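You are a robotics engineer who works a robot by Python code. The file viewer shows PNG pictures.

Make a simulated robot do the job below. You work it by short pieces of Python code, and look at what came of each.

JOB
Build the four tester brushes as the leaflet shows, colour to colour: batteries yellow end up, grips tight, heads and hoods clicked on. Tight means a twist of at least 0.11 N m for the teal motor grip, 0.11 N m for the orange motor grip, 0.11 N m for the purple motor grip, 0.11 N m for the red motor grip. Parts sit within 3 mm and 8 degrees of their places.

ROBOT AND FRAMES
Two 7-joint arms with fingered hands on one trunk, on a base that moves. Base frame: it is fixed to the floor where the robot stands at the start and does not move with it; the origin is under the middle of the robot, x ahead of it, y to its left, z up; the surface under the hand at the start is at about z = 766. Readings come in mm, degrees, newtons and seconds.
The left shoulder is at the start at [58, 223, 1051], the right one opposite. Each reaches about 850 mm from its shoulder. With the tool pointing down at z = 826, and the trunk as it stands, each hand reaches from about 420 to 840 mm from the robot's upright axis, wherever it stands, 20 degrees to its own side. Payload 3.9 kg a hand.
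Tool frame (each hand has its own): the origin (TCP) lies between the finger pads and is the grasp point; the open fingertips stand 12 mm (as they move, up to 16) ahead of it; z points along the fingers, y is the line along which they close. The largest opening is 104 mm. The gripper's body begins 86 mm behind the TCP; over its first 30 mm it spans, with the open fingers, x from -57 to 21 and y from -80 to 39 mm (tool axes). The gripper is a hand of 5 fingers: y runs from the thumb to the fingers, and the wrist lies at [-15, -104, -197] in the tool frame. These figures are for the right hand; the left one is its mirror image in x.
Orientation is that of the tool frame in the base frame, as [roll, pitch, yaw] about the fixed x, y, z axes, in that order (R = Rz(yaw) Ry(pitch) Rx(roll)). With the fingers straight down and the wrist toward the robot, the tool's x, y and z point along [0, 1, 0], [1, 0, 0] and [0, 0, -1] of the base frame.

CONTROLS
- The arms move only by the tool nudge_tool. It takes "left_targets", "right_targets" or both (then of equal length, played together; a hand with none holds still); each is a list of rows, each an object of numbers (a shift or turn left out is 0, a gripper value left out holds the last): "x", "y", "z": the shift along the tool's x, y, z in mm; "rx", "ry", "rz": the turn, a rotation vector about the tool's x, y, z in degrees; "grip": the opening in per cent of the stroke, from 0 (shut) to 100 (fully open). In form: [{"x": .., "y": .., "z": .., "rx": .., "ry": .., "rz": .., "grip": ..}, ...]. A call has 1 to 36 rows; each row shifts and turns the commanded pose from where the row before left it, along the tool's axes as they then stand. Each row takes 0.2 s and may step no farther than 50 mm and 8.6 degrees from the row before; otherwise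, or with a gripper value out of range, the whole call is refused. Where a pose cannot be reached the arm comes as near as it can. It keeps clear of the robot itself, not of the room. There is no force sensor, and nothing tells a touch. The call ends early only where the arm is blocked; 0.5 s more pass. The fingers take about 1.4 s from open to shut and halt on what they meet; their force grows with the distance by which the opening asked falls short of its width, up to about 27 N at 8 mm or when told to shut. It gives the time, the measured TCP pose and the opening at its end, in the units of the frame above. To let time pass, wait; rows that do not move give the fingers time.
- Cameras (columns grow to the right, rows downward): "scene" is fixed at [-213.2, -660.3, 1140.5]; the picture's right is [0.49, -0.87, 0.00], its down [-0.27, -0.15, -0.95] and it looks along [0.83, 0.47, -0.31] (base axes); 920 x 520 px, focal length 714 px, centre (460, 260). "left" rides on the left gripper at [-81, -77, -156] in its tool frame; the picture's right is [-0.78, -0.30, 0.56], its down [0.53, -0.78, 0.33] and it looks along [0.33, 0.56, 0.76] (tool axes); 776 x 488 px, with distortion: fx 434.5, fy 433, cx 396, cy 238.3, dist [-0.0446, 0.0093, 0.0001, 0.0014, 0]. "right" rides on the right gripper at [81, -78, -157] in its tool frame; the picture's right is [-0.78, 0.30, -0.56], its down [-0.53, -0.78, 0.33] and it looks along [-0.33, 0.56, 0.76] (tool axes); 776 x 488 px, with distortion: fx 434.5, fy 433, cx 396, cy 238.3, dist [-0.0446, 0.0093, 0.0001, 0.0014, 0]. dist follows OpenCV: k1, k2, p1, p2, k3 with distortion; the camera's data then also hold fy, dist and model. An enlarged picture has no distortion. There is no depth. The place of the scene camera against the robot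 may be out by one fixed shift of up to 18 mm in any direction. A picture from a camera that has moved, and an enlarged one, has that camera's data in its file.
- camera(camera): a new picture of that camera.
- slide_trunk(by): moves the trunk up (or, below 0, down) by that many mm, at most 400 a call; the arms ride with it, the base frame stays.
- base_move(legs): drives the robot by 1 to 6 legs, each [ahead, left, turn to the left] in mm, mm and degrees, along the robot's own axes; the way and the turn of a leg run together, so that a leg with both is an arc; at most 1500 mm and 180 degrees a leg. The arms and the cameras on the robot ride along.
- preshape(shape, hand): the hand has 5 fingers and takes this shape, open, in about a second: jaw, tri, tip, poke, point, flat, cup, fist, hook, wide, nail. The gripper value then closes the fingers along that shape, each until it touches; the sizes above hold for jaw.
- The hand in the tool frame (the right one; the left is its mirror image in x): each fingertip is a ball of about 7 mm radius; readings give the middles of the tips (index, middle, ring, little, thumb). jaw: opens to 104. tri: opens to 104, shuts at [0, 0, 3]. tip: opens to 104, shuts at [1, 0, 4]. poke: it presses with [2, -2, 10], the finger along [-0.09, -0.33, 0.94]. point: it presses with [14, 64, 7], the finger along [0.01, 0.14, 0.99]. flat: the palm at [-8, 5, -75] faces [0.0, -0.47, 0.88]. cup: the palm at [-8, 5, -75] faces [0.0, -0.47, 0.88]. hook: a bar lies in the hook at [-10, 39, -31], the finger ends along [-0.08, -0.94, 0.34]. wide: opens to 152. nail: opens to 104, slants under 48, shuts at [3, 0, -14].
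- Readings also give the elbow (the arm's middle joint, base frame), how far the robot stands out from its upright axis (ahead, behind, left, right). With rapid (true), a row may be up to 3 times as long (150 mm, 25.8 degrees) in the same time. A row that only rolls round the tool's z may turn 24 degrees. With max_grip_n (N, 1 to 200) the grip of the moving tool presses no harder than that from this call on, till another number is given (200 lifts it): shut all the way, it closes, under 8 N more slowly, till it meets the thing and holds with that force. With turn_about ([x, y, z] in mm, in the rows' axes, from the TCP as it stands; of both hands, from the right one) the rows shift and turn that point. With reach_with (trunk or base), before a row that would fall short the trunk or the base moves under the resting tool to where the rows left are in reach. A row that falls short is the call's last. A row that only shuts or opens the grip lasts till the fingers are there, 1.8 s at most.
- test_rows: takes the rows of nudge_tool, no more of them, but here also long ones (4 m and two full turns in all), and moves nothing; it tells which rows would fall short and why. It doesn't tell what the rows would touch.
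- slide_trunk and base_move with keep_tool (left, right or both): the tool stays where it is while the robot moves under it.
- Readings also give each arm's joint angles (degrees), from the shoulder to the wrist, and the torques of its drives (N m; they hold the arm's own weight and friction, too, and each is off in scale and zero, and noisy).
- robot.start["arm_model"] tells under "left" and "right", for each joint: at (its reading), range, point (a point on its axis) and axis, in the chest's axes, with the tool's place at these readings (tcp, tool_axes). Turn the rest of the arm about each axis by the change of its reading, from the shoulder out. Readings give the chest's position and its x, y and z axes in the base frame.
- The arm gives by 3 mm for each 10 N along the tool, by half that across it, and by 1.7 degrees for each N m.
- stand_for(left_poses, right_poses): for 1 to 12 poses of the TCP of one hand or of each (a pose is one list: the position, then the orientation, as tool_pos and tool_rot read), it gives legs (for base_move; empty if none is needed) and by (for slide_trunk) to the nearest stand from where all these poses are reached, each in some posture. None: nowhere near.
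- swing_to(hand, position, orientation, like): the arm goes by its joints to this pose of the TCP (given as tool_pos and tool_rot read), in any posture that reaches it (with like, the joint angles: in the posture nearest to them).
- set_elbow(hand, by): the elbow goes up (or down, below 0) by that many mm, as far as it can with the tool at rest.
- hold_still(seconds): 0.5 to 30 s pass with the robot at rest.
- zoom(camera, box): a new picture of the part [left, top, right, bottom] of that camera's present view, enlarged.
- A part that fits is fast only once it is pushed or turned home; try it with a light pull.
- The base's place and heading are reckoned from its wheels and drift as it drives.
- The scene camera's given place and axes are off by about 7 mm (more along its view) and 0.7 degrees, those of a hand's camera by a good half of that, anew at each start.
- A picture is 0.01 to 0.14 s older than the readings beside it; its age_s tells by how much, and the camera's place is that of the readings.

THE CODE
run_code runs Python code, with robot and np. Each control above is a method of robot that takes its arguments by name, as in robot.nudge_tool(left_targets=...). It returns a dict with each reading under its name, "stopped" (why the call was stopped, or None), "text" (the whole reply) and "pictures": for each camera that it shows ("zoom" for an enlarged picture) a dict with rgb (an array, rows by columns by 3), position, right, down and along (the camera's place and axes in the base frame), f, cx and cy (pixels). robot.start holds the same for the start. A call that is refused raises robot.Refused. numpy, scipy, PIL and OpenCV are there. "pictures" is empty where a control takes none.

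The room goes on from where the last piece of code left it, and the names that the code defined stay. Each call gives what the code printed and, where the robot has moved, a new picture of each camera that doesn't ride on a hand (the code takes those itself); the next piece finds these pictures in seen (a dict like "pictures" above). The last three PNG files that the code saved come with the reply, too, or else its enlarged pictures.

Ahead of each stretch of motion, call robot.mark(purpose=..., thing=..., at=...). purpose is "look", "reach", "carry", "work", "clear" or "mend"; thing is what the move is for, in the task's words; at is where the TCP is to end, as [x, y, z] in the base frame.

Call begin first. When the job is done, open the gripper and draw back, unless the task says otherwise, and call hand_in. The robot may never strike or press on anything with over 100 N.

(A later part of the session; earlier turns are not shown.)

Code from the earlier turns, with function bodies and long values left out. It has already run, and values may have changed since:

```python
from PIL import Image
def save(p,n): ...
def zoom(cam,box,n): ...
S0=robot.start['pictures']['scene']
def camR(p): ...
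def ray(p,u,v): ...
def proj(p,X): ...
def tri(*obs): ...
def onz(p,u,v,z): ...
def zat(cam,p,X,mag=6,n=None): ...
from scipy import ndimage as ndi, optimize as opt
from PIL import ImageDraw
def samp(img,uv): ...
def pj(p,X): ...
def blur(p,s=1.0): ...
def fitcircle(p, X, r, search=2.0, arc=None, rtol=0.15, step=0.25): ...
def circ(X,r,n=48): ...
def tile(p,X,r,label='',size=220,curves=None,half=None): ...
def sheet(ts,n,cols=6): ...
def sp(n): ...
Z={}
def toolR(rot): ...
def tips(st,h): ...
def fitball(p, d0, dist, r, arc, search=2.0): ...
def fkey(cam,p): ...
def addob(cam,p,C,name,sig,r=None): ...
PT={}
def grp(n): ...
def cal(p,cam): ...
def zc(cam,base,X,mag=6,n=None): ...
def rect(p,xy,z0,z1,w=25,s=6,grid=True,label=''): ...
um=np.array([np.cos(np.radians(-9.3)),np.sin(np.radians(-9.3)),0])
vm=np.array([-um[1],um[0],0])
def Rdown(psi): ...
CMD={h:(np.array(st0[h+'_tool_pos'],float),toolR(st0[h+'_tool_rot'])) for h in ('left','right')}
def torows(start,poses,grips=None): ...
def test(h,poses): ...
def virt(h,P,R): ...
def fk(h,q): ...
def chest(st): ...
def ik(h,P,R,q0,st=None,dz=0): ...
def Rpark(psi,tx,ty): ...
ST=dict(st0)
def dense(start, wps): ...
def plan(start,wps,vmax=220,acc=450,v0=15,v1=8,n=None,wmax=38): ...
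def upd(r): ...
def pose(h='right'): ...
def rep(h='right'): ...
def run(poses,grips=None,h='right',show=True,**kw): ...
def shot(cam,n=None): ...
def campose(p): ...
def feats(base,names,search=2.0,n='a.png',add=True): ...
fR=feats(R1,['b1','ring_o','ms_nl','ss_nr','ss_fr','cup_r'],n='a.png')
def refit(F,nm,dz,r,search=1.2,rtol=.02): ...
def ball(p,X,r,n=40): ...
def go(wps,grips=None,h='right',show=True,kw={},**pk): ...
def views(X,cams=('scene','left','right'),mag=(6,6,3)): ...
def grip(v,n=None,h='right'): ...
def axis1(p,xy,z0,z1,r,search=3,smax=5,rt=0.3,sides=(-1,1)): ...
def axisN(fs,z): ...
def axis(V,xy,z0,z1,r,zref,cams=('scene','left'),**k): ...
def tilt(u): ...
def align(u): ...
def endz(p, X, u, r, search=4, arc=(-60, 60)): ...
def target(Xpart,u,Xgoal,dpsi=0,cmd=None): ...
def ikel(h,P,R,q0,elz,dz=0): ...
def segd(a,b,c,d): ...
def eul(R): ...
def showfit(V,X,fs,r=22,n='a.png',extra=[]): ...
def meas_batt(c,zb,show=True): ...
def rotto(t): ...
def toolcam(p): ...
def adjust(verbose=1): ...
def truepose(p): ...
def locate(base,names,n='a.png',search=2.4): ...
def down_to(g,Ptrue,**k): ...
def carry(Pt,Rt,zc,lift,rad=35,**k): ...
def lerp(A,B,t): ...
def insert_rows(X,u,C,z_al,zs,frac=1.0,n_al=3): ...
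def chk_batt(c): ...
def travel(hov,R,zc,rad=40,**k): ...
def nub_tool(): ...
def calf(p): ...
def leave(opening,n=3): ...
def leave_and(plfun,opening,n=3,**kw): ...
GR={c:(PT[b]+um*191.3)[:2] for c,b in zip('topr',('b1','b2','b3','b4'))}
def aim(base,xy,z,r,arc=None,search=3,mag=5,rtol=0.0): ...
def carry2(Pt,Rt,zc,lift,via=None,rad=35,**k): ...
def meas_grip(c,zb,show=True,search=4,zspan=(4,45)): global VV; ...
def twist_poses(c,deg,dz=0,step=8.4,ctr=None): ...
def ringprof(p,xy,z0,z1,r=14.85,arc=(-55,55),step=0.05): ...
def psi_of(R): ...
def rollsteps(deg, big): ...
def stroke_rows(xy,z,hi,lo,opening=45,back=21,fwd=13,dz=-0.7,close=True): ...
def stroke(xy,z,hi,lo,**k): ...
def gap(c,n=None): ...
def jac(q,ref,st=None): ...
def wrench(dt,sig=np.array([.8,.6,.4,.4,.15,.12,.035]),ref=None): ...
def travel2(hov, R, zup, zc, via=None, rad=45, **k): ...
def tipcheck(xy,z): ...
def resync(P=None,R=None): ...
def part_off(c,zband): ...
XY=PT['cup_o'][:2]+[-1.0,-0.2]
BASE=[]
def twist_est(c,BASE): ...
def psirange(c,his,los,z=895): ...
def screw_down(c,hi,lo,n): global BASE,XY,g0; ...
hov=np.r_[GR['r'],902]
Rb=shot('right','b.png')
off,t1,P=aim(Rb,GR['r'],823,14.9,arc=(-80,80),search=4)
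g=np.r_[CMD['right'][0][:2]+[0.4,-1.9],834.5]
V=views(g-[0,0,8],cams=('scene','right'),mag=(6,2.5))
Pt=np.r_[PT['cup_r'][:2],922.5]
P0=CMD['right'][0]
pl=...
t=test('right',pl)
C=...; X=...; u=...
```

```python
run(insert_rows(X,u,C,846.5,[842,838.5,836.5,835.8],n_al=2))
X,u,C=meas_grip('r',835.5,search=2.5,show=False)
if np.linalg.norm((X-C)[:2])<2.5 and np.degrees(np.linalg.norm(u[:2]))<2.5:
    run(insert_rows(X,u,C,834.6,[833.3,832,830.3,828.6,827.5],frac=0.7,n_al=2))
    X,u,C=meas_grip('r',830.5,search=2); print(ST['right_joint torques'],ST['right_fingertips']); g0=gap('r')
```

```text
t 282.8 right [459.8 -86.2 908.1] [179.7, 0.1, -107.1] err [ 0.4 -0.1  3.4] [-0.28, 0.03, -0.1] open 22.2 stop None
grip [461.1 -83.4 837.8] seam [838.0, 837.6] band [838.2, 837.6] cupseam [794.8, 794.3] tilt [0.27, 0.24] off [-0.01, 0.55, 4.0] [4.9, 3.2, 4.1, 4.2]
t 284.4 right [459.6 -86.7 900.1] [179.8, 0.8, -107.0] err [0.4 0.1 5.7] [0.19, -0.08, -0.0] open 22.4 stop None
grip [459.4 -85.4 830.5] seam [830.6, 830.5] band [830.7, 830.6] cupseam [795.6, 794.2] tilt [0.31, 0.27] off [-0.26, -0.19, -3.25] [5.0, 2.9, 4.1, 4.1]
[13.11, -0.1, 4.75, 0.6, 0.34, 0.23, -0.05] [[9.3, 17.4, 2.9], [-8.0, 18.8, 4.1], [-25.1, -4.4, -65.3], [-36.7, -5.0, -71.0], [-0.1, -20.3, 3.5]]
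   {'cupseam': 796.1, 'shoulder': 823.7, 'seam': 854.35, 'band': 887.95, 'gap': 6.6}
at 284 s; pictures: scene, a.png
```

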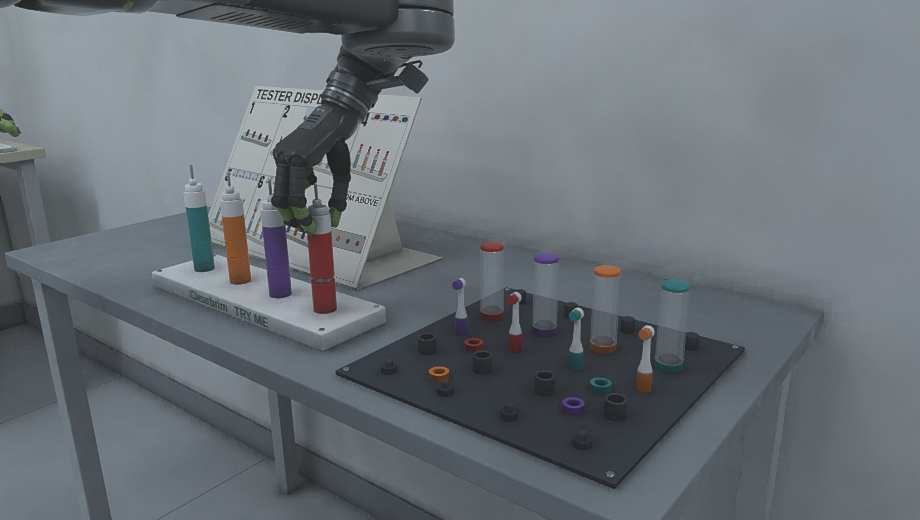

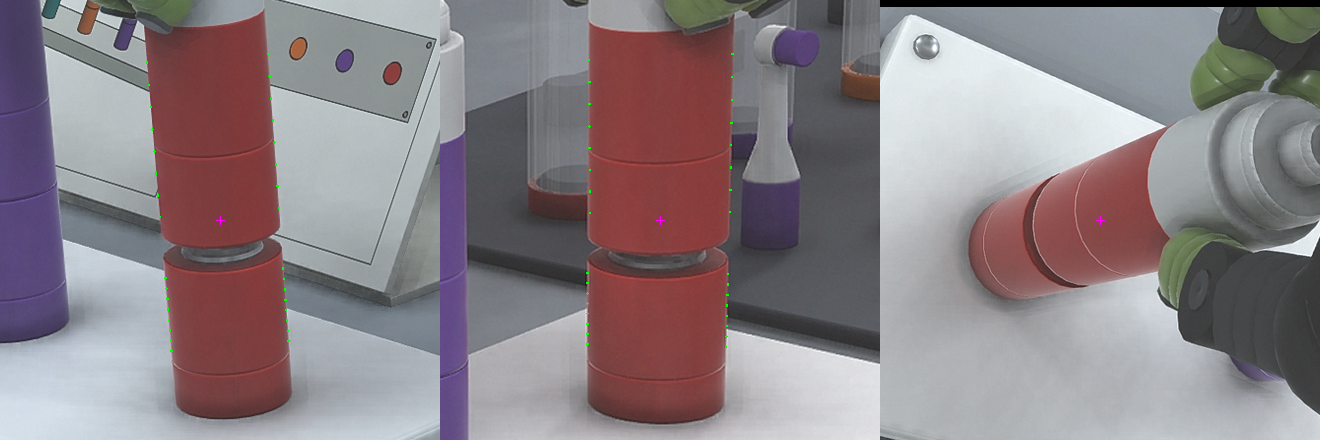

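```python
robot.mark(purpose='work',thing='screw the red motor grip on',at=(CMD['right'][0]-[0,0,2]).tolist())
screw_down('r',163,-60,3)
```

```text
circle [460.2 -87.3 887.5] 14.9 5.9 tcp [459.7 -87.6 898.8] offset [0.49, 0.31]
[459.4 -86. ] [459.2 -86.8 894.4]
t 290.3 right [461.3 -86.3 898.7] [179.4, 0.4, 30.0] err [ 1.2 -0.7  5.1] [-0.23, -0.36, 0.0] open 22.4 stop None
   {'cupseam': 796.1, 'shoulder': 823.7, 'seam': 853.1, 'band': 886.7, 'gap': 5.35}
[91.0, 15.0, -105.8, 97.3, 65.2, -104.7, 142.9]
t 299.6 right [460.8 -86.7 899. ] [179.8, -0.2, 30.1] err [ 1.9 -1.2  2.4] [-0.07, -0.27, 0.1] open 22.5 stop None
  torques [15.22, -1.73, 7.28, 0.46, 0.05, -0.28, -0.1] tips [[9.2, 17.2, 3.9], [-8.9, 17.0, 3.5], [1.3, -20.3, 3.2]] [40.0, -110.0]
   {'cupseam': 796.1, 'shoulder': 823.75, 'seam': 851.9, 'band': 885.55, 'gap': 4.15}
t 308.9 right [459.6 -86.8 897.1] [179.9, -0.3, 29.7] err [ 0.7 -1.3  1.7] [0.06, -0.31, -0.3] open 22.5 stop None
  torques [14.32, -1.34, 6.92, 0.25, 0.04, -0.28, -0.1] tips [[9.2, 17.2, 3.9], [-9.2, 15.8, 3.6], [0.4, -20.4, 3.7]] [40.0, -110.0]
   {'cupseam': 796.1, 'shoulder': 823.75, 'seam': 850.7, 'band': 884.3, 'gap': 2.95}
t 318.0 right [459.8 -86.2 897.8] [179.6, -0.2, 29.5] err [ 0.9 -0.7  3.6] [-0.25, -0.37, -0.5] open 23.1 stop None
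  torques [14.72, -1.72, 7.44, -0.24, -0.35, 0.05, -0.04] tips [[9.2, 17.2, 3.9], [-10.1, 16.5, 3.4], [0.0, -20.4, 1.6]] [40.0, -110.0]
   {'cupseam': 796.1, 'shoulder': 823.75, 'seam': 849.45, 'band': 883.1, 'gap': 1.7}
at 318 s; pictures: scene, a.png
```

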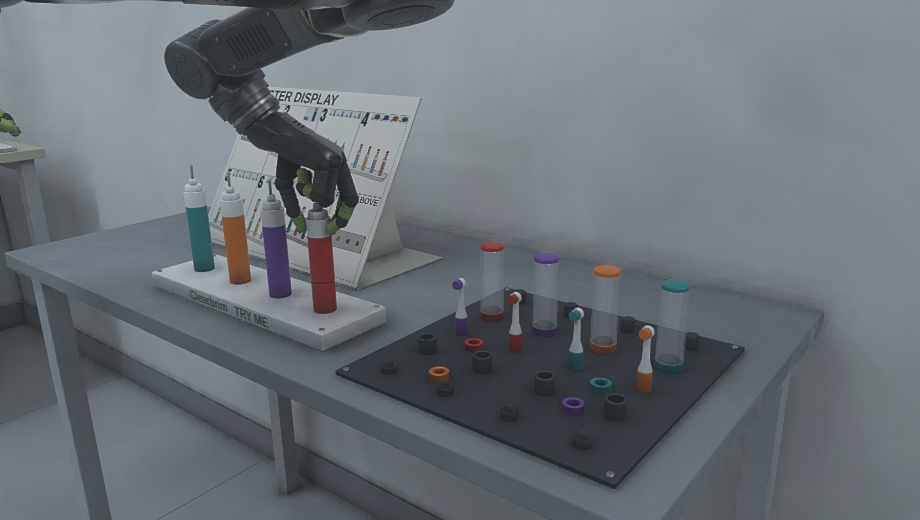

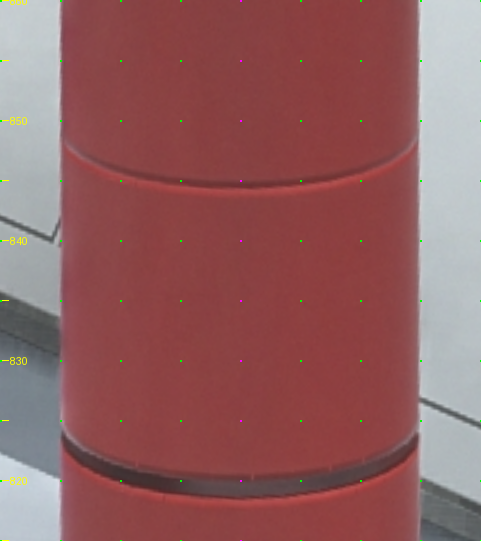

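```python
stroke(XY,824+g0['gap']+67.5,162,-60,dz=-1.1,fwd=15.1,back=23.5); g0=gap('r','a.png'); twist_est('r',BASE)
```

```text
t 327.5 right [460.5 -84.8 895.5] [-180.0, -0.1, 30.2] err [1.6 0.7 3.4] [0.05, -0.09, 0.2] open 22.3 stop None
  torques [13.87, 0.24, 5.78, 0.28, 0.59, -0.9, 0.04] tips [[9.1, 17.2, 2.4], [-8.7, 18.6, 4.2], [-3.8, -18.8, 3.1]] [40.0, -110.0]
   {'cupseam': 796.1, 'shoulder': 823.7, 'seam': 848.35, 'band': 881.95, 'gap': 0.6}
free [np.float64(-0.0), np.float64(-0.01), np.float64(0.01)]
now [-2.43, -3.24, -1.23, 0.03, -0.01, -0.3] sd 0.08
at 328 s; pictures: scene, a.png
```

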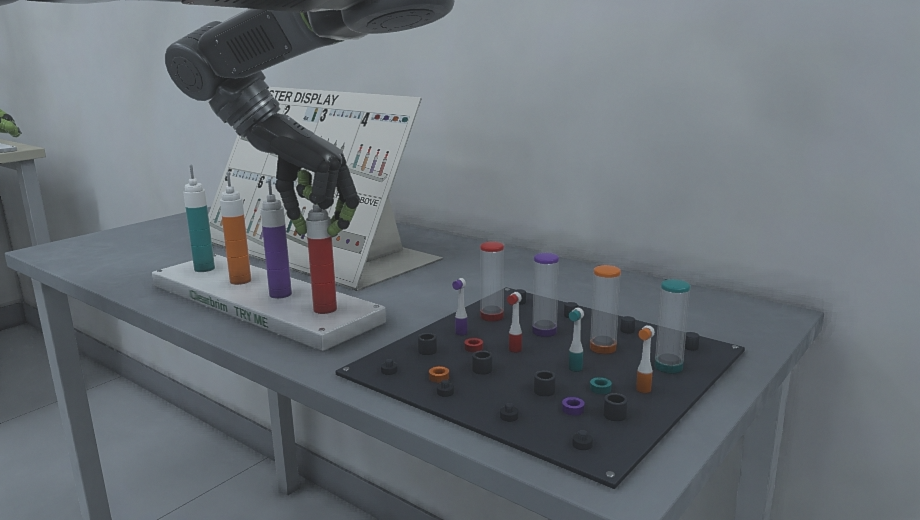

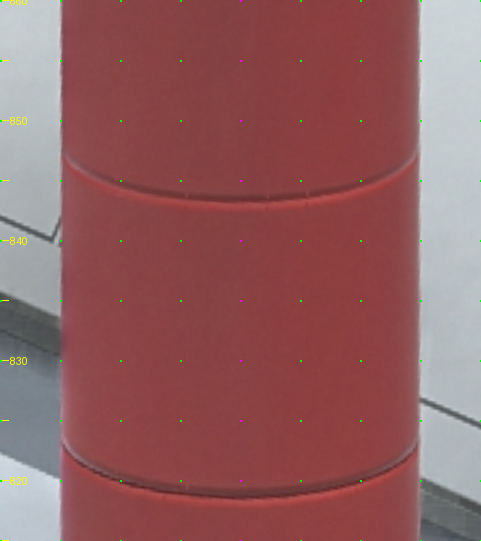

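```python
hov=np.r_[PT['ring_o'][:2],862]; P0=CMD['right'][0]
pl=plan(CMD['right'],[(np.r_[P0[:2],944],CMD['right'][1],0.01),(np.r_[P0[:2],972],None,26),(np.r_[hov[:2],945],Rdown(-4),70),(hov,None)]); t=test('right',pl+[(hov-[0,0,100],Rdown(-4))]); print(t['text'][:150])
if 'every row' in t['text']:
    robot.mark(purpose='reach',thing='orange ring',at=[*hov[:2],765]); leave_and(pl,48); print(ST['right_joint angles'])
    r=upd(robot.preshape(shape='nail',hand='right')); print(r['right_fingertips'],r['right_opening'])
    go([(hov-[0,0,55],None)],{0:31},vmax=80,acc=200); print(ST['right_fingertips'])
    Rb=shot('right','a.png'); Lb=shot('left'); X=CMD['right'][0]+[0,0,35]
    zs=zc('scene',S0,X,mag=3.5,n='b.png'); zl=zc('left',Lb,X,mag=5,n='c.png'); g0=gap('r')
```

```text
every row is in reach
right fingertips at the last pose, as now bent (base frame): [[412.0, -284.0, 762.0], [413.0, -302.0, 761.0], [389.0, -316.0, 83
t 332.9 right [ 395.3 -292.1  864.7] [180.0, 0.3, 85.6] err [-0.3 -0.3  2.7] [-0.3, 0.02, -0.4] open 50.1 stop None
[94.6, 71.5, -122.6, 128.3, 30.4, -56.5, 85.0]
[[0.1, 58.6, 2.7], [-9.7, -4.0, -44.1], [-25.0, -7.2, -56.2], [-36.0, -8.6, -62.5], [0.0, -59.6, 0.9]] 90.3
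t 335.8 right [ 395.1 -291.9  809.5] [180.0, 0.3, 85.6] err [-0.5 -0.1  2.5] [-0.3, 0.02, -0.4] open 38.0 stop None
[[1.9, 23.8, -13.8], [-8.1, -4.5, -47.1], [-24.9, -6.9, -55.4], [-36.0, -8.6, -62.5], [2.1, -24.9, -15.2]]
   {'cupseam': 796.15, 'shoulder': 823.7, 'seam': 848.35, 'band': 881.95, 'gap': 0.55}
at 336 s; pictures: scene, a.png, b.png, c.png
```

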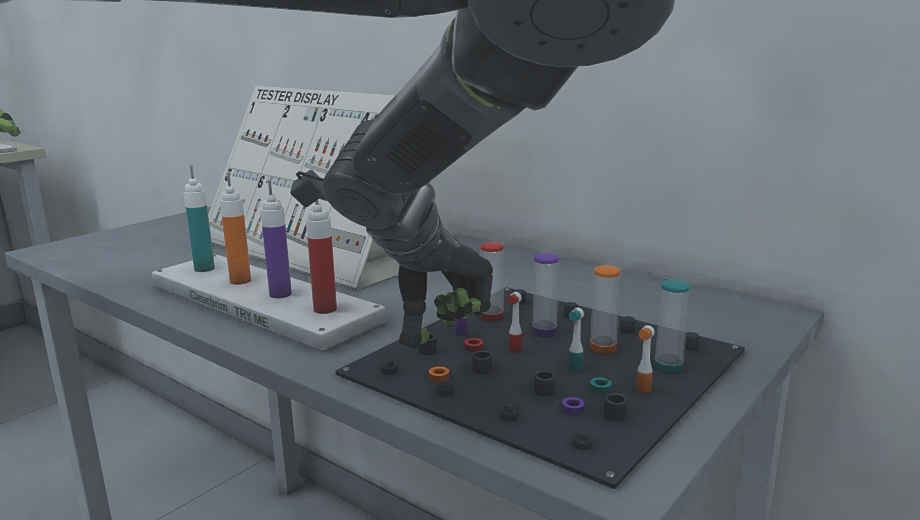

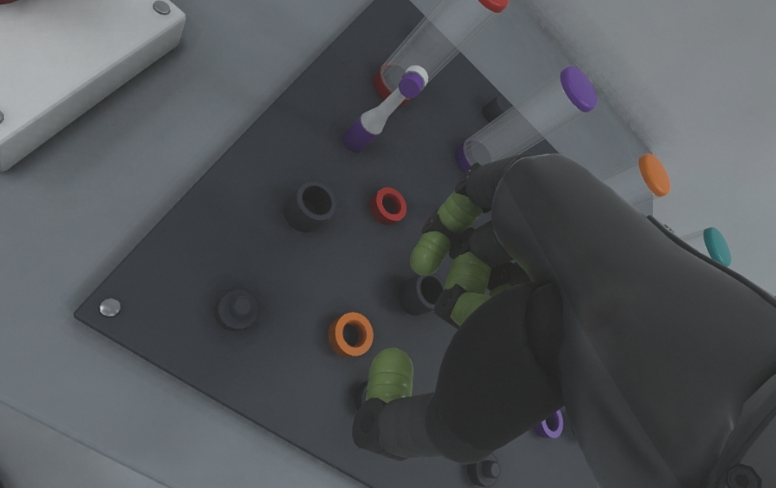

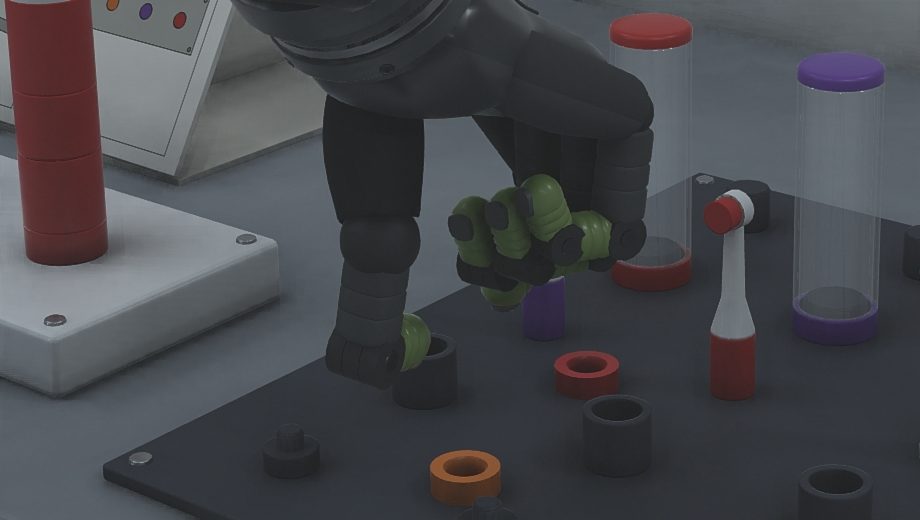

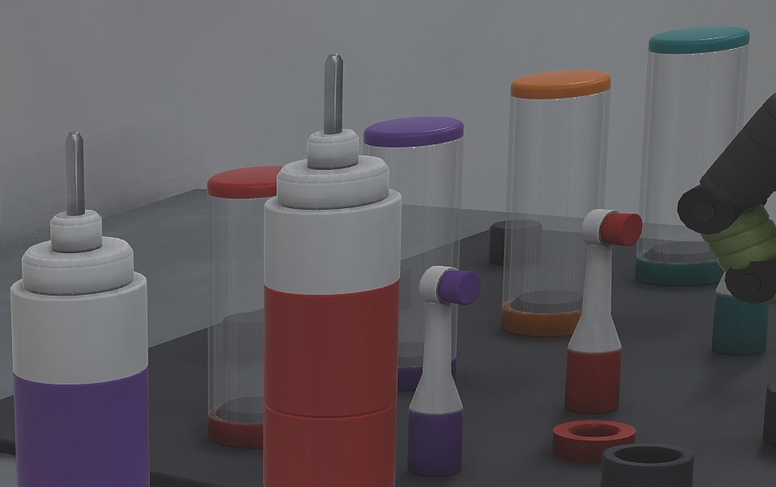

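```python
Pm,Rm=pose()
def totool(X): return Rm.T@(X-Pm)
def onx(p,u,v,x):
    o,d=ray(p,u,v); o=totool(o); d=Rm.T@d; return o+d*(x-o[0])/d[0]
print('index PIP',onx(zl,705,207,6),'DIP',onx(zl,762,277,4),'DIP low',onx(zl,755,303,4),'PIP out',onx(zl,678,207,6))
print('thumb IP',onx(zs,375,362,-5),'IP low',onx(zs,375,387,-5),'IP out',onx(zs,328,355,5),'MCP',onx(zs,380,242,0))
print('little PIP',onx(zs,628,237,-52),'little DIP',onx(zs,568,245,-46),'ring DIP',onx(zs,535,268,-32),'mid DIP',onx(zs,478,275,-10),'little MCP',onx(zs,635,120,-48))
zr=zc('right',Rb,Pm+[0,0,22],mag=1.8,n='a.png'); zs2_=zc('scene',S0,Pm+[0,0,30],mag=6,n='b.png')
```

```text
index PIP [  6.   57.9 -40.9] DIP [  4.   42.9 -19.2] DIP low [  4.   44.1 -10.8] PIP out [  6.   64.9 -40.4]
thumb IP [ -5.  -49.  -19.8] IP low [ -5.  -49.5 -12.2] IP out [  5.  -57.6 -22.9] MCP [  0.  -38.  -51.5]
little PIP [-52.   11.7 -46.7] little DIP [-46.  -10.9 -50.7] ring DIP [-32.   -7.  -39.4] mid DIP [-10.   -4.5 -31.6] little MCP [-48.   22.6 -78.5]
at 336 s; pictures: a.png, b.png
```

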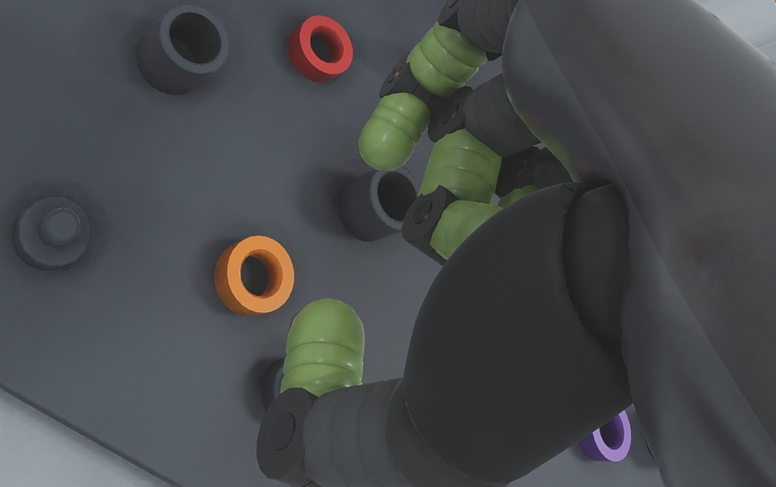

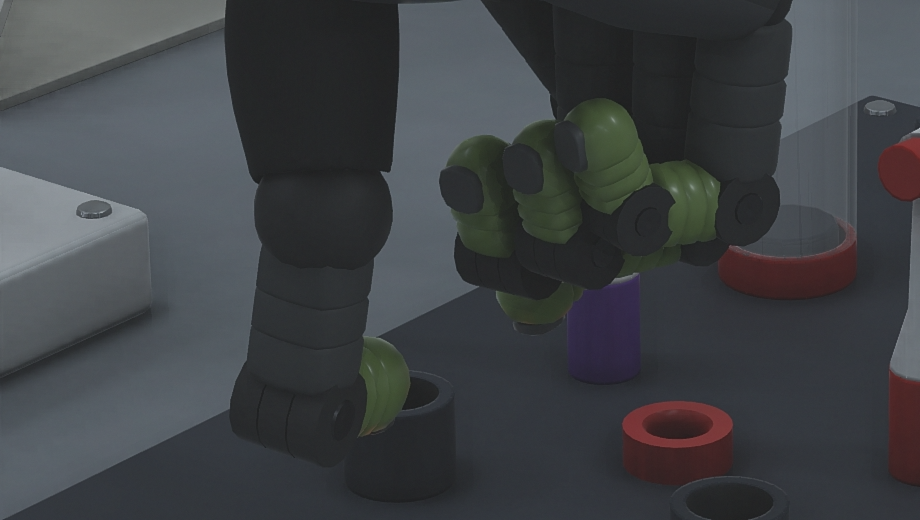

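```python
P,R=locate(Rb,['ring_o','ring_r','ms_nl','ss_fr'])
Rf=calf(Rb); PEG=[onz(Rf,241,305,779)]
zr=calf(zr); PEG=onz(zr,62,225,779); print('peg1',PEG,[( (PEG-PT['b1'])@a).round(1) for a in (um,vm)])
robot.mark(purpose='reach',thing='orange ring',at=[*PT['ring_o'][:2],777])
pl=plan(CMD['right'],[(np.r_[PT['ring_o'][:2],797],Rdown(88))],wmax=41,acc=600); t=test('right',pl+[(np.r_[PT['ring_o'][:2],774],Rdown(88))]); print(len(pl),t['text'][:150])
if 'every row' in t['text']:
    r=upd(robot.preshape(shape='tri',hand='right'))
    pl=[(np.r_[p[:2],max(p[2],807-max(0,i-5)*10/(len(pl)-6))],R_) for i,(p,R_) in enumerate(pl)]
    run(pl,{0:30}); print(ST['right_fingertips'],ST['right_joint angles'])
    Rb=shot('right','b.png'); X=CMD['right'][0]+[0,0,25]; zs=zc('scene',S0,X,mag=4.5,n='c.png')
```

```text
cost 24.2 {'scene': [0.88, 7.6, 23.04, -0.36, 0.0, 0.83], 'left': [2.14, 0.42, -9.75, 0.02, -0.22, 0.52], 'right': [-0.37, -1.57, 1.36, -0.26, -0.0, -0.02]}
bad [('scene', 'tip', np.float64(1.6))]
true [ 396.3 -290.8  809.9] cmd [ 395.6 -291.8  807. ] err [0.68, 1.01, 2.91] [-0.31, -0.12, -0.28]
peg1 [ 383.7 -234.7  779. ] [np.float64(-64.4), np.float64(0.4)]
13 every row is in reach
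right fingertips at the last pose, as now bent (base frame): [[394.0, -268.0, 791.0], [404.0, -296.0, 824.0], [419.0, -300.0, 83
t 340.2 right [ 395.7 -291.9  799.6] [180.0, 0.1, 177.7] err [-0.2 -0.2  2.6] [-0.0, -0.1, -0.3] open 31.3 stop None
[[9.1, 21.9, 3.4], [-8.9, 23.4, 4.4], [-24.9, -6.9, -55.4], [-35.6, -8.1, -61.0], [-0.8, -22.7, 3.7]] [82.6, 64.4, -113.1, 92.3, 128.4, -46.2, -85.3]
at 340 s; pictures: scene, a.png, b.png, c.png
```

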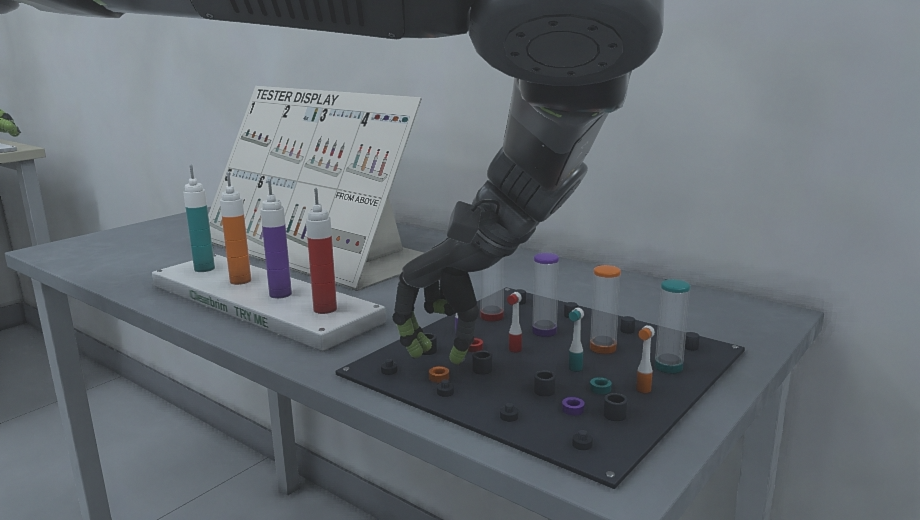

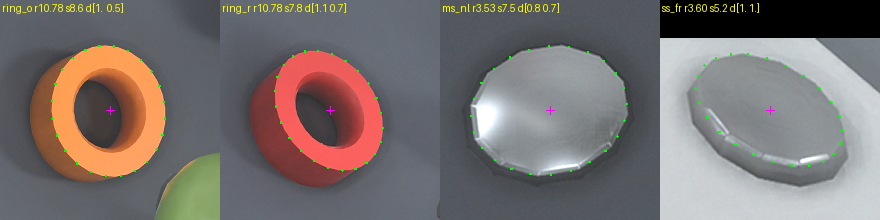

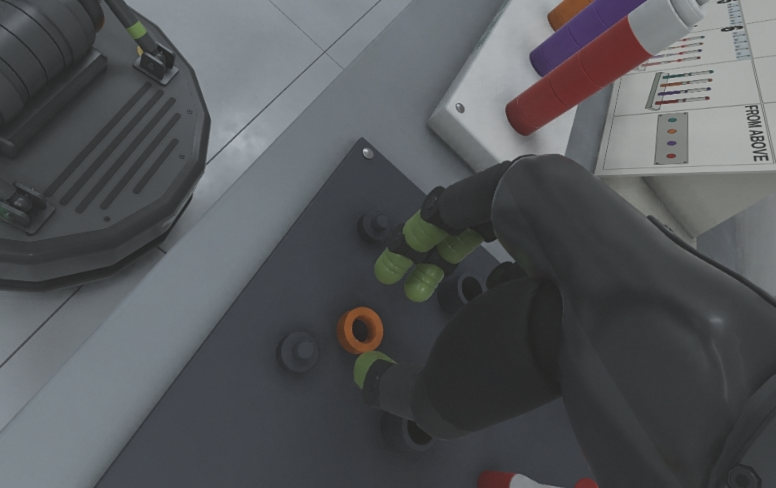

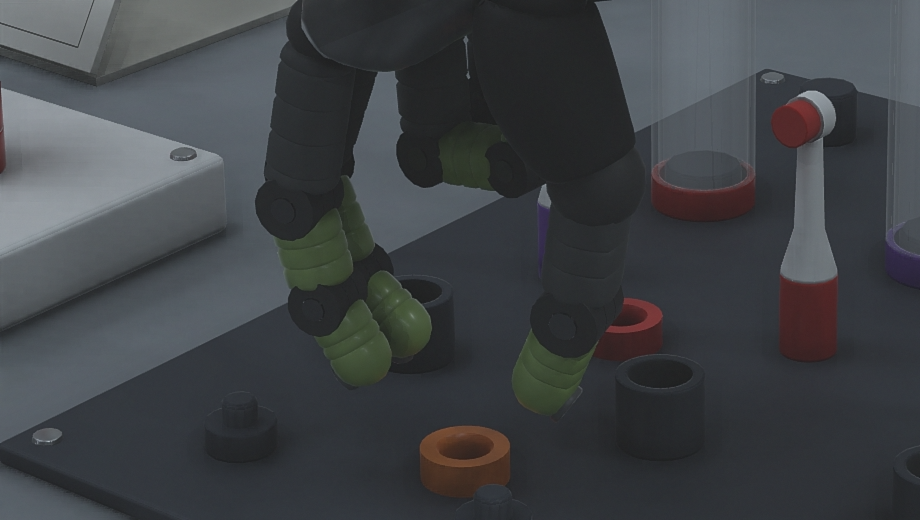

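```python
P,R=locate(Rb,['ring_o','ms_nl','ss_nr'])
Pm,Rm=P,R
print('index PIP',onx(zs,281,207,18),'DIP',onx(zs,312,310,17),'thumb IP',onx(zs,562,325,11),'thumb MCP',onx(zs,595,185,0),'ring PIP',onx(zs,415,160,-21),'ring DIP',onx(zs,505,168,-19))
g=np.r_[PT['ring_o'][:2],777.3]; down_to(g,P,vmax=50,acc=150)
def ringviews(g,n='a.png'):
    V=views(g,cams=('scene','right'),mag=(6,3)); sheet([tile(p,g,20,size=520,curves=[]) for p in V.values()],n); return V
V=ringviews(g-[0,0,3])
```

```text
cost 25.2 {'scene': [0.79, 7.53, 22.8, -0.36, 0.01, 0.84], 'left': [2.12, 0.38, -9.81, 0.01, -0.21, 0.53], 'right': [-0.28, -1.62, 1.29, -0.29, -0.03, -0.01]}
bad [('scene', 'tip', np.float64(1.6))]
true [ 395.7 -291.3  799. ] cmd [ 395.9 -291.7  797. ] err [-0.19, 0.35, 1.96] [0.08, -0.25, -0.25]
index PIP [ 18.   37.4 -35.4] DIP [ 17.   30.4 -10.2] thumb IP [ 11. -35. -19.] thumb MCP [  0.  -37.6 -49.8] ring PIP [-21.   25.7 -35.7] ring DIP [-19.   -1.4 -39.8]
t 341.5 right [ 394.9 -291.7  777.7] [180.0, 0.2, 177.6] err [-1.   0.3  2.4] [-0.01, -0.2, -0.4] open 31.3 stop None
at 342 s; pictures: scene, a.png
```

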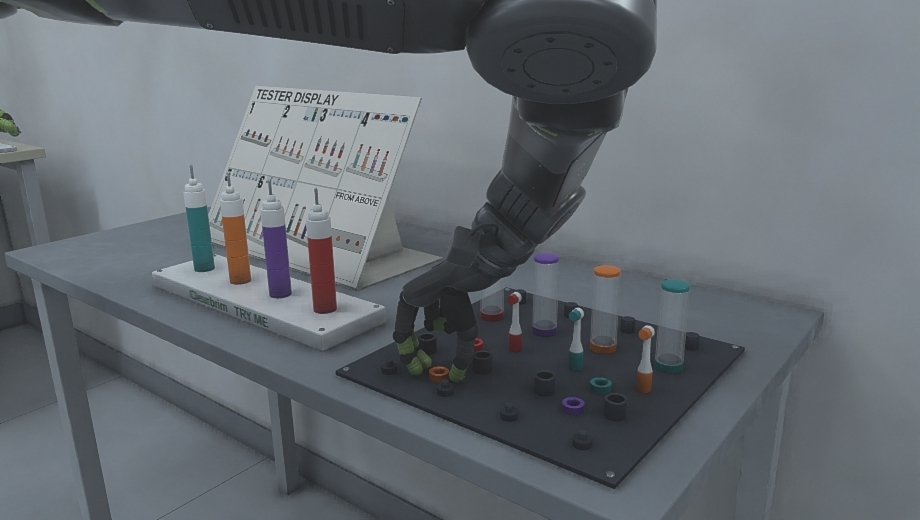

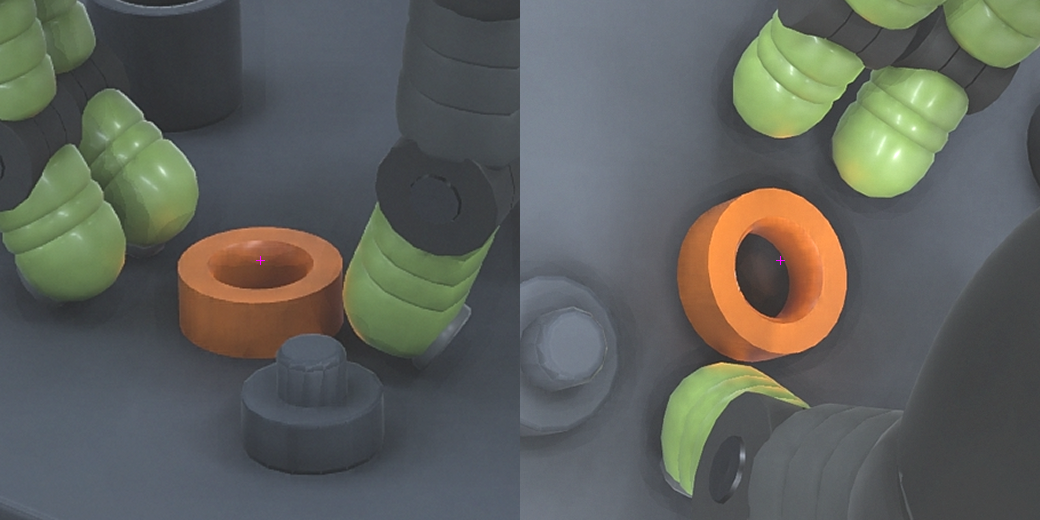

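```python
grip(0,5); V=ringviews(g-[0,0,3])
```

```text
t 343.1 right [ 394.9 -291.8  778. ] [180.0, 0.2, 177.6] err [-1.   0.2  2.7] [-0.01, -0.2, -0.4] open 12.7 stop None
[[8.9, 13.3, 4.0], [-9.2, 12.5, 3.3], [-25.2, -7.2, -60.5], [-35.3, -7.7, -65.3], [0.3, -17.0, 2.8]]
at 343 s; pictures: scene, a.png
```

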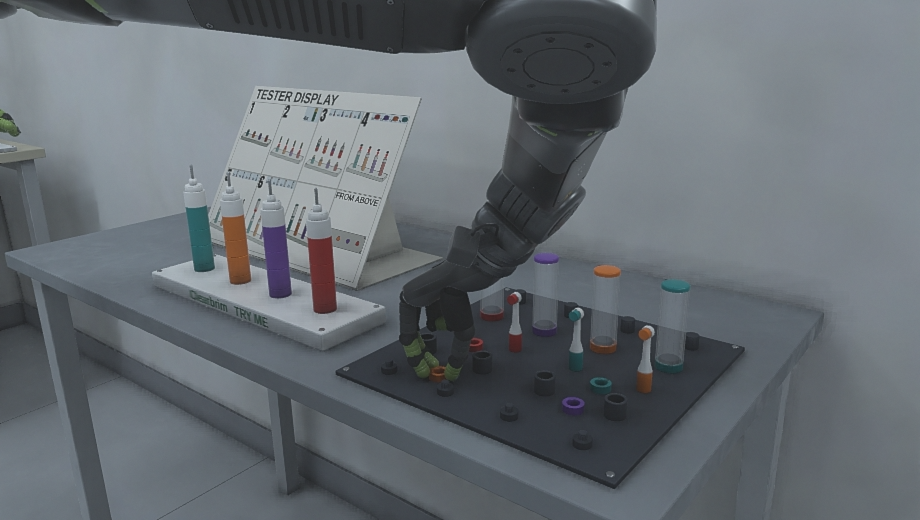

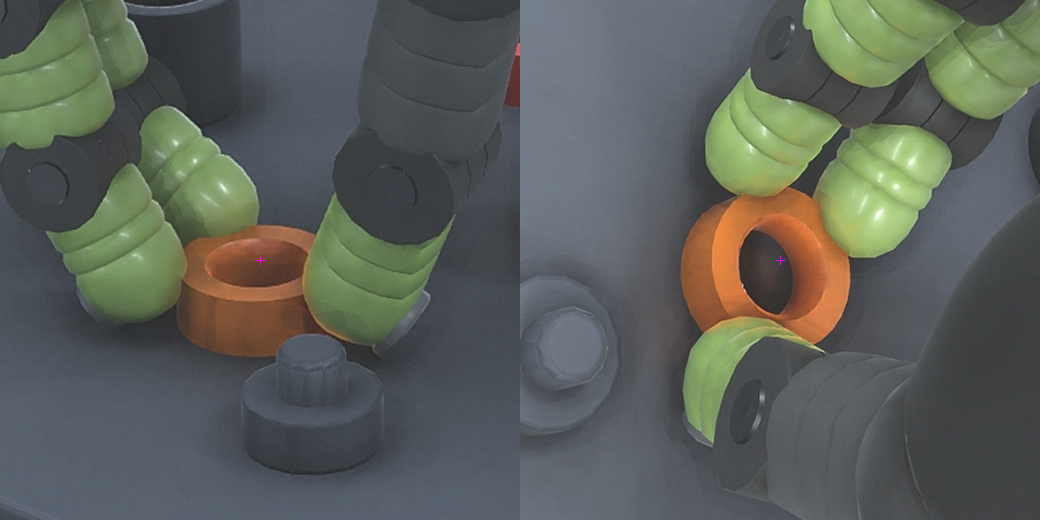

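```python
robot.mark(purpose='carry',thing='orange ring to the orange motor grip',at=[*PT['cup_o'][:2],924])
P0,R0c=CMD['right']; run([(P0+[0,0,d],R0c) for d in (3,9,17,25,30)]); print(ST['right_fingertips'])
V=ringviews(g+[0,0,27])
def fitring(ps,X0,u0=(0,0,1.),arcs=None,search=1.5):
    # top face of a ring: outer and inner circle, 5 dof, in several pictures
    a=np.linspace(0,2*np.pi,72,endpoint=False); e=np.c_[np.cos(a),np.sin(a),0*a]; X0=np.array(X0,float)
    def curves(q):
        u=np.r_[np.radians(q[3:5]),1.]; Ra=align(u/np.linalg.norm(u)).T; C=X0+q[:3]
        return [C+10.78*e@Ra.T,C+RIN*e@Ra.T]
    def sc(q,s):
        tot=0
        for p in ps:
            img=blur(p,s); col=img[...,:]
            for cv in curves(q):
                uv=pj(p,cv); t=np.roll(uv,-1,0)-np.roll(uv,1,0); n=np.c_[t[:,1],-t[:,0]]; n/=np.linalg.norm(n,axis=1,keepdims=True)
                A,B=samp(img,uv+s*n),samp(img,uv-s*n); gr=lambda I:(I[:,1]>I[:,0]*1.08)&(I[:,1]>I[:,2]*1.3)
                tot+=(np.sqrt(np.linalg.norm(A-B,axis=1))*~(gr(A)&gr(B))).mean()
        return tot/len(ps)/2
    best=None; rng=np.random.default_rng(0)
    for k in range(10):
        q=np.r_[rng.uniform(-search,search,3),np.degrees(u0[:2])+rng.uniform(-3,3,2)] if k else np.r_[0,0,0,np.degrees(u0[:2])]
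        for s in (4.0,1.5):
            o=opt.minimize(lambda q:-sc(q,s),q,method='Nelder-Mead',options=dict(initial_simplex=q+np.r_[np.zeros((1,5)),np.diag([.5,.5,.5,2,2])*s/4],xatol=.02,fatol=.002,maxfev=300)); q=o.x
        if best is None or o.fun<best[0]: best=(o.fun,q)
    q=best[1]; u=np.r_[np.radians(q[3:5]),1.]; return X0+q[:3],u/np.linalg.norm(u),-best[0],curves(q)
zp,C_,rf=fR['ring_o']; RIN=6.3
print('inner r',fitcircle(Z['right','ring_p'][0],Z['right','ring_p'][1],6.2,search=.3,rtol=.12)[1],fitcircle(Z['right','ring_t'][0],Z['right','ring_t'][1],6.2,search=.3,rtol=.12)[1])
```

```text
t 344.6 right [ 395.7 -291.9  808.3] [180.0, 0.2, 177.6] err [-0.2  0.1  3. ] [-0.01, -0.2, -0.4] open 10.7 stop None
[[8.2, 8.3, 3.0], [-8.5, 11.1, 2.5], [-24.9, -6.6, -61.6], [-37.2, -7.7, -67.3], [1.4, -10.9, 2.1]]
inner r 6.725397198712384 6.713654915824664
at 345 s; pictures: scene, a.png
```

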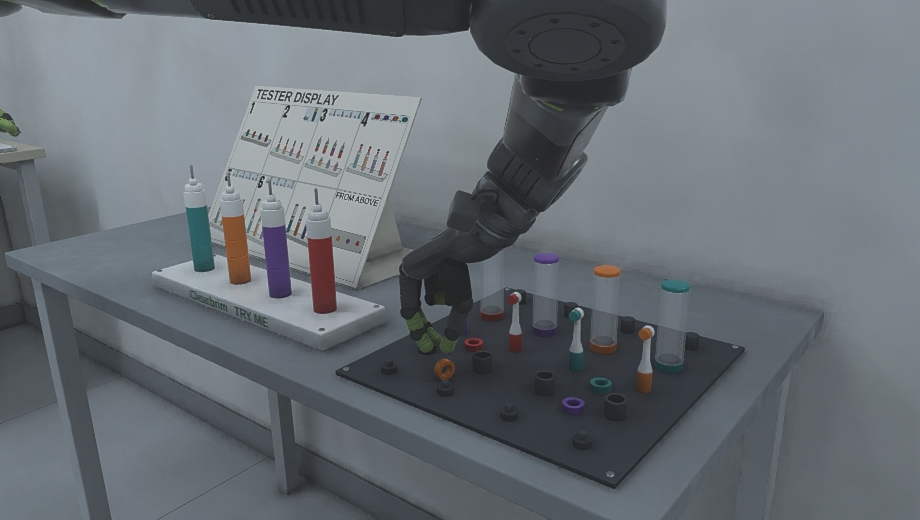

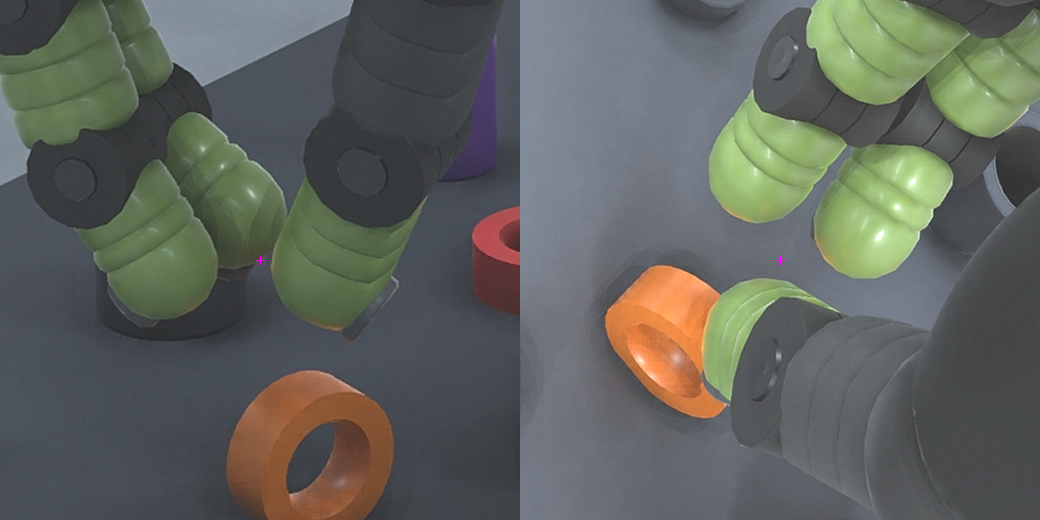

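```python
robot.mark(purpose='mend',thing='orange ring',at=[*PT['ring_o'][:2],777])
r=upd(robot.hold_still(seconds=1.0)); print(r['right_fingertips'],r['right_opening'])
X=np.r_[PT['ring_o'][:2]+[0,-6],777]
V=views(X,cams=('scene','right'),mag=(6,4)); save(V['scene'],'a.png'); save(V['right'],'b.png')
```

```text
[[8.8, 3.0, 4.1], [-7.2, 2.8, 4.0], [-25.4, -7.1, -59.6], [-35.7, -8.7, -67.0], [0.0, -4.8, 3.6]] 0.0
at 349 s; pictures: scene, a.png, b.png
```

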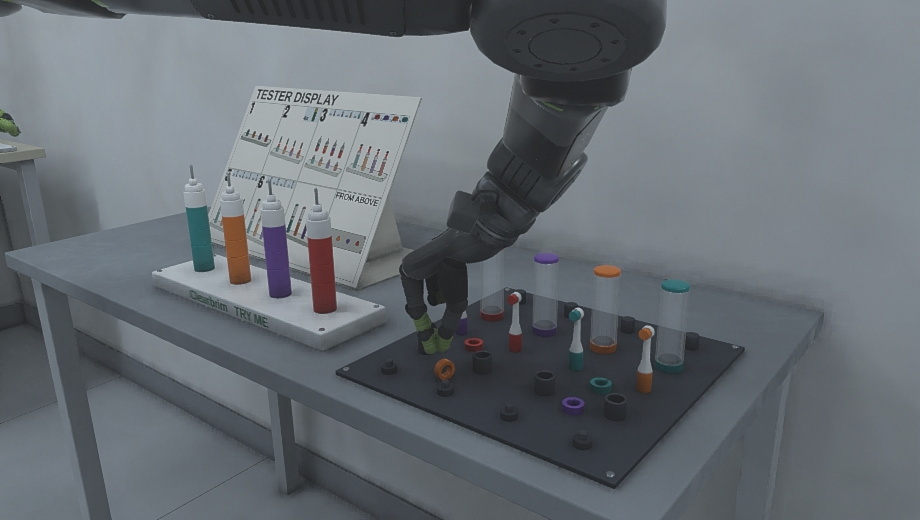

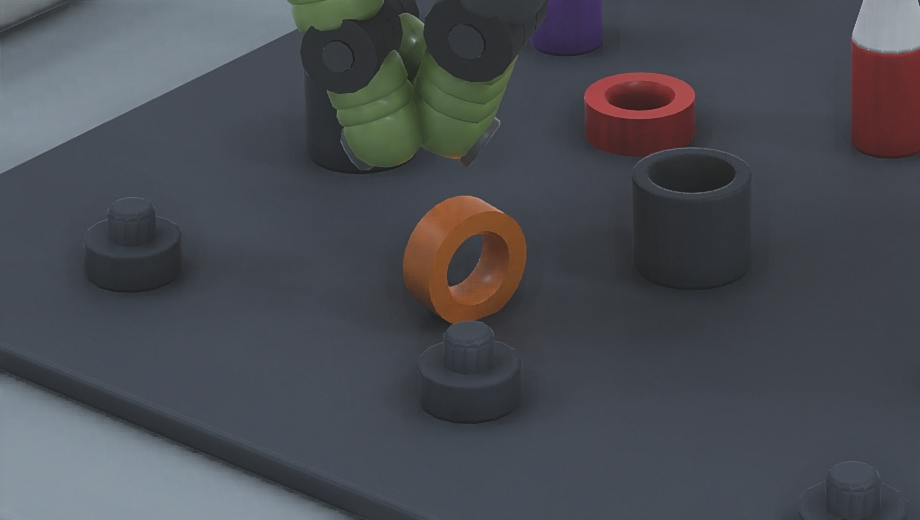

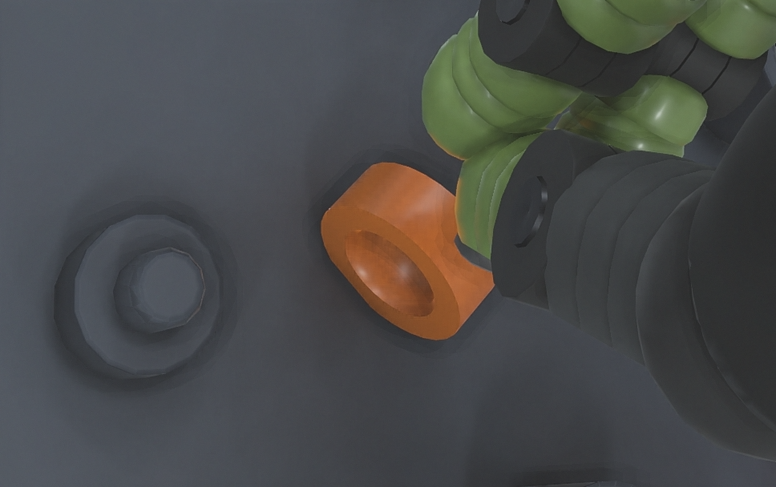

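```python
ps=[V['scene'],V['right']]
C0,e_=tri((ps[0],479,266),(ps[1],390,272)); print(C0,e_)
a=np.linspace(0,2*np.pi,72,endpoint=False)
def face(q):
    az=np.radians(q[3]); el=np.radians(q[4]); n=np.array([np.cos(az)*np.cos(el),np.sin(az)*np.cos(el),np.sin(el)]); e1=np.array([-np.sin(az),np.cos(az),0]); e2=np.cross(n,e1)
    e=np.cos(a)[:,None]*e1+np.sin(a)[:,None]*e2; return n,[q[:3]+10.78*e,q[:3]+q[5]*e]
def scf(q,s,pp,off=None):
    tot=0
    for i,p in enumerate(pp):
        img=blur(p,s)
        for cv in face(q)[1]:
            uv=pj(p,cv)+(q[6:8] if i else 0); t=np.roll(uv,-1,0)-np.roll(uv,1,0); n=np.c_[t[:,1],-t[:,0]]; n/=np.linalg.norm(n,axis=1,keepdims=True)
            tot+=np.sqrt(np.linalg.norm(samp(img,uv+s*n)-samp(img,uv-s*n),axis=1)).mean()
    return tot
best=None
for az in (-70,-80,-90,-100,-110,-120):
    q=np.r_[C0,az,0,6.7,0,0]
    for s in (4.,1.5):
        o=opt.minimize(lambda q:-scf(q,s,ps),q,method='Powell',options=dict(direc=np.diag([.3,.3,.3,2,2,.1,2,2]),xtol=.01,ftol=1e-4)); q=o.x
    if best is None or o.fun<best[0]: best=(o.fun,q)
q=best[1]; print(np.round(q,2).tolist(),best[0]); nrm,cv=face(q); RC=q[:3]-nrm*4; print('centre',RC)
ts=[tile(p,q[:3],9,size=500,curves=cv) for p in ps]; zr_=zc('scene',S0,PT['ring_p']); ts.append(tile(zr_,PT['ring_p'],9,size=500,curves=[])); sheet(ts,'a.png')
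```

```text
[ 397.6 -300.6  775.7] [0.1, 0.1]
[396.52, -300.93, 775.84, -113.52, -0.17, 6.91, 6.85, 3.91] -20.419632
centre [ 398.1 -297.3  775.9]
at 351 s; pictures: a.png
```

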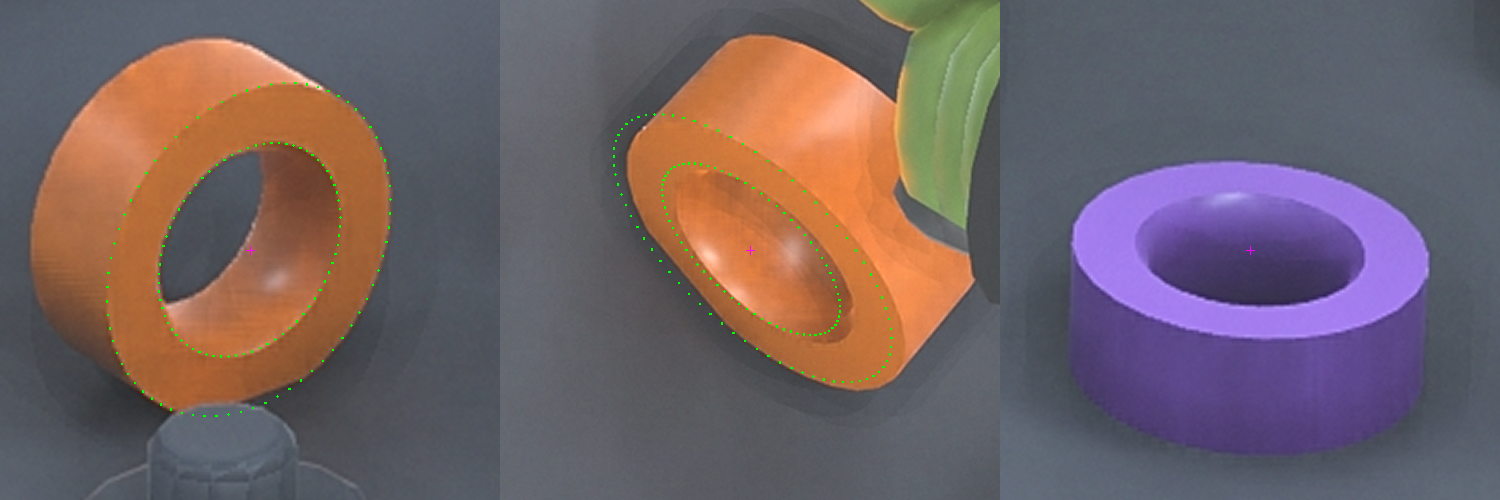

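```python
def chain(*pts): return [(np.array(a[:3],float),np.array(b[:3],float),a[3],b[3]) for a,b in zip(pts[:-1],pts[1:])]
PALM=chain((5,27,-80,12),(-45,20,-83,12))+chain((3,-5,-98,18),(-38,-8,-102,18))
RINGLIT=chain((-29,33,-75,9),(-29,25,-36,9),(-27,-2,-40,8),(-25,-7,-55,7))+chain((-47,22,-78,9),(-45,15,-46,8),(-40,-7,-49,7.5),(-36,-8.6,-62,6.2))
NAIL=chain((2,24,-14,7.2),(4,43,-19,8.5),(6,58,-41,9),(8,33,-72,10))+chain((2,-25,-15,8.2),(1,-48,-21,10.5),(0,-38,-51.5,13),(0,-28,-85,15))+chain((-10,38,-72,9),(-10,30,-30,9),(-9,-1,-31,8.5),(-8,-4.5,-47,7.2))+RINGLIT+PALM
TRI=chain((9,23,3.5,7.1),(9,33,-11,8.7),(9,40,-36,9),(8,33,-72,10))+chain((-9,23,4,7.2),(-9,38,-9,8.7),(-10,50,-33,9),(-10,38,-72,10))+chain((0,-23,3,8.1),(0,-35,-19,10.5),(0,-37.5,-50,13),(0,-28,-85,15))+RINGLIT+PALM
def spheres(M,n=7):
    return np.array([np.r_[a+(b-a)*t,ra+(rb-ra)*t] for a,b,ra,rb in M for t in np.linspace(0,1,n)])
def overlay(p,M,P,R,n):
    im=Image.fromarray(np.clip(p['rgb']*1.6,0,255).astype(np.uint8)); d=ImageDraw.Draw(im)
    for a,b,ra,rb in M:
        for c,r in ((a,ra),(b,rb)): d.line([tuple(x) for x in pj(p,ball(p,P+R@c,r,24))],fill=(255,255,0))
        d.line([tuple(proj(p,P+R@a)),tuple(proj(p,P+R@b))],fill=(255,0,255))
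    im.save(n)
Pn,Rn=truepose(zr); overlay(zs2_,NAIL,Pn,Rn,'a.png'); overlay(zr,NAIL,Pn,Rn,'b.png'); overlay(zs,TRI,Pm,Rm,'c.png')
```

```text
at 351 s; pictures: a.png, b.png, c.png
```

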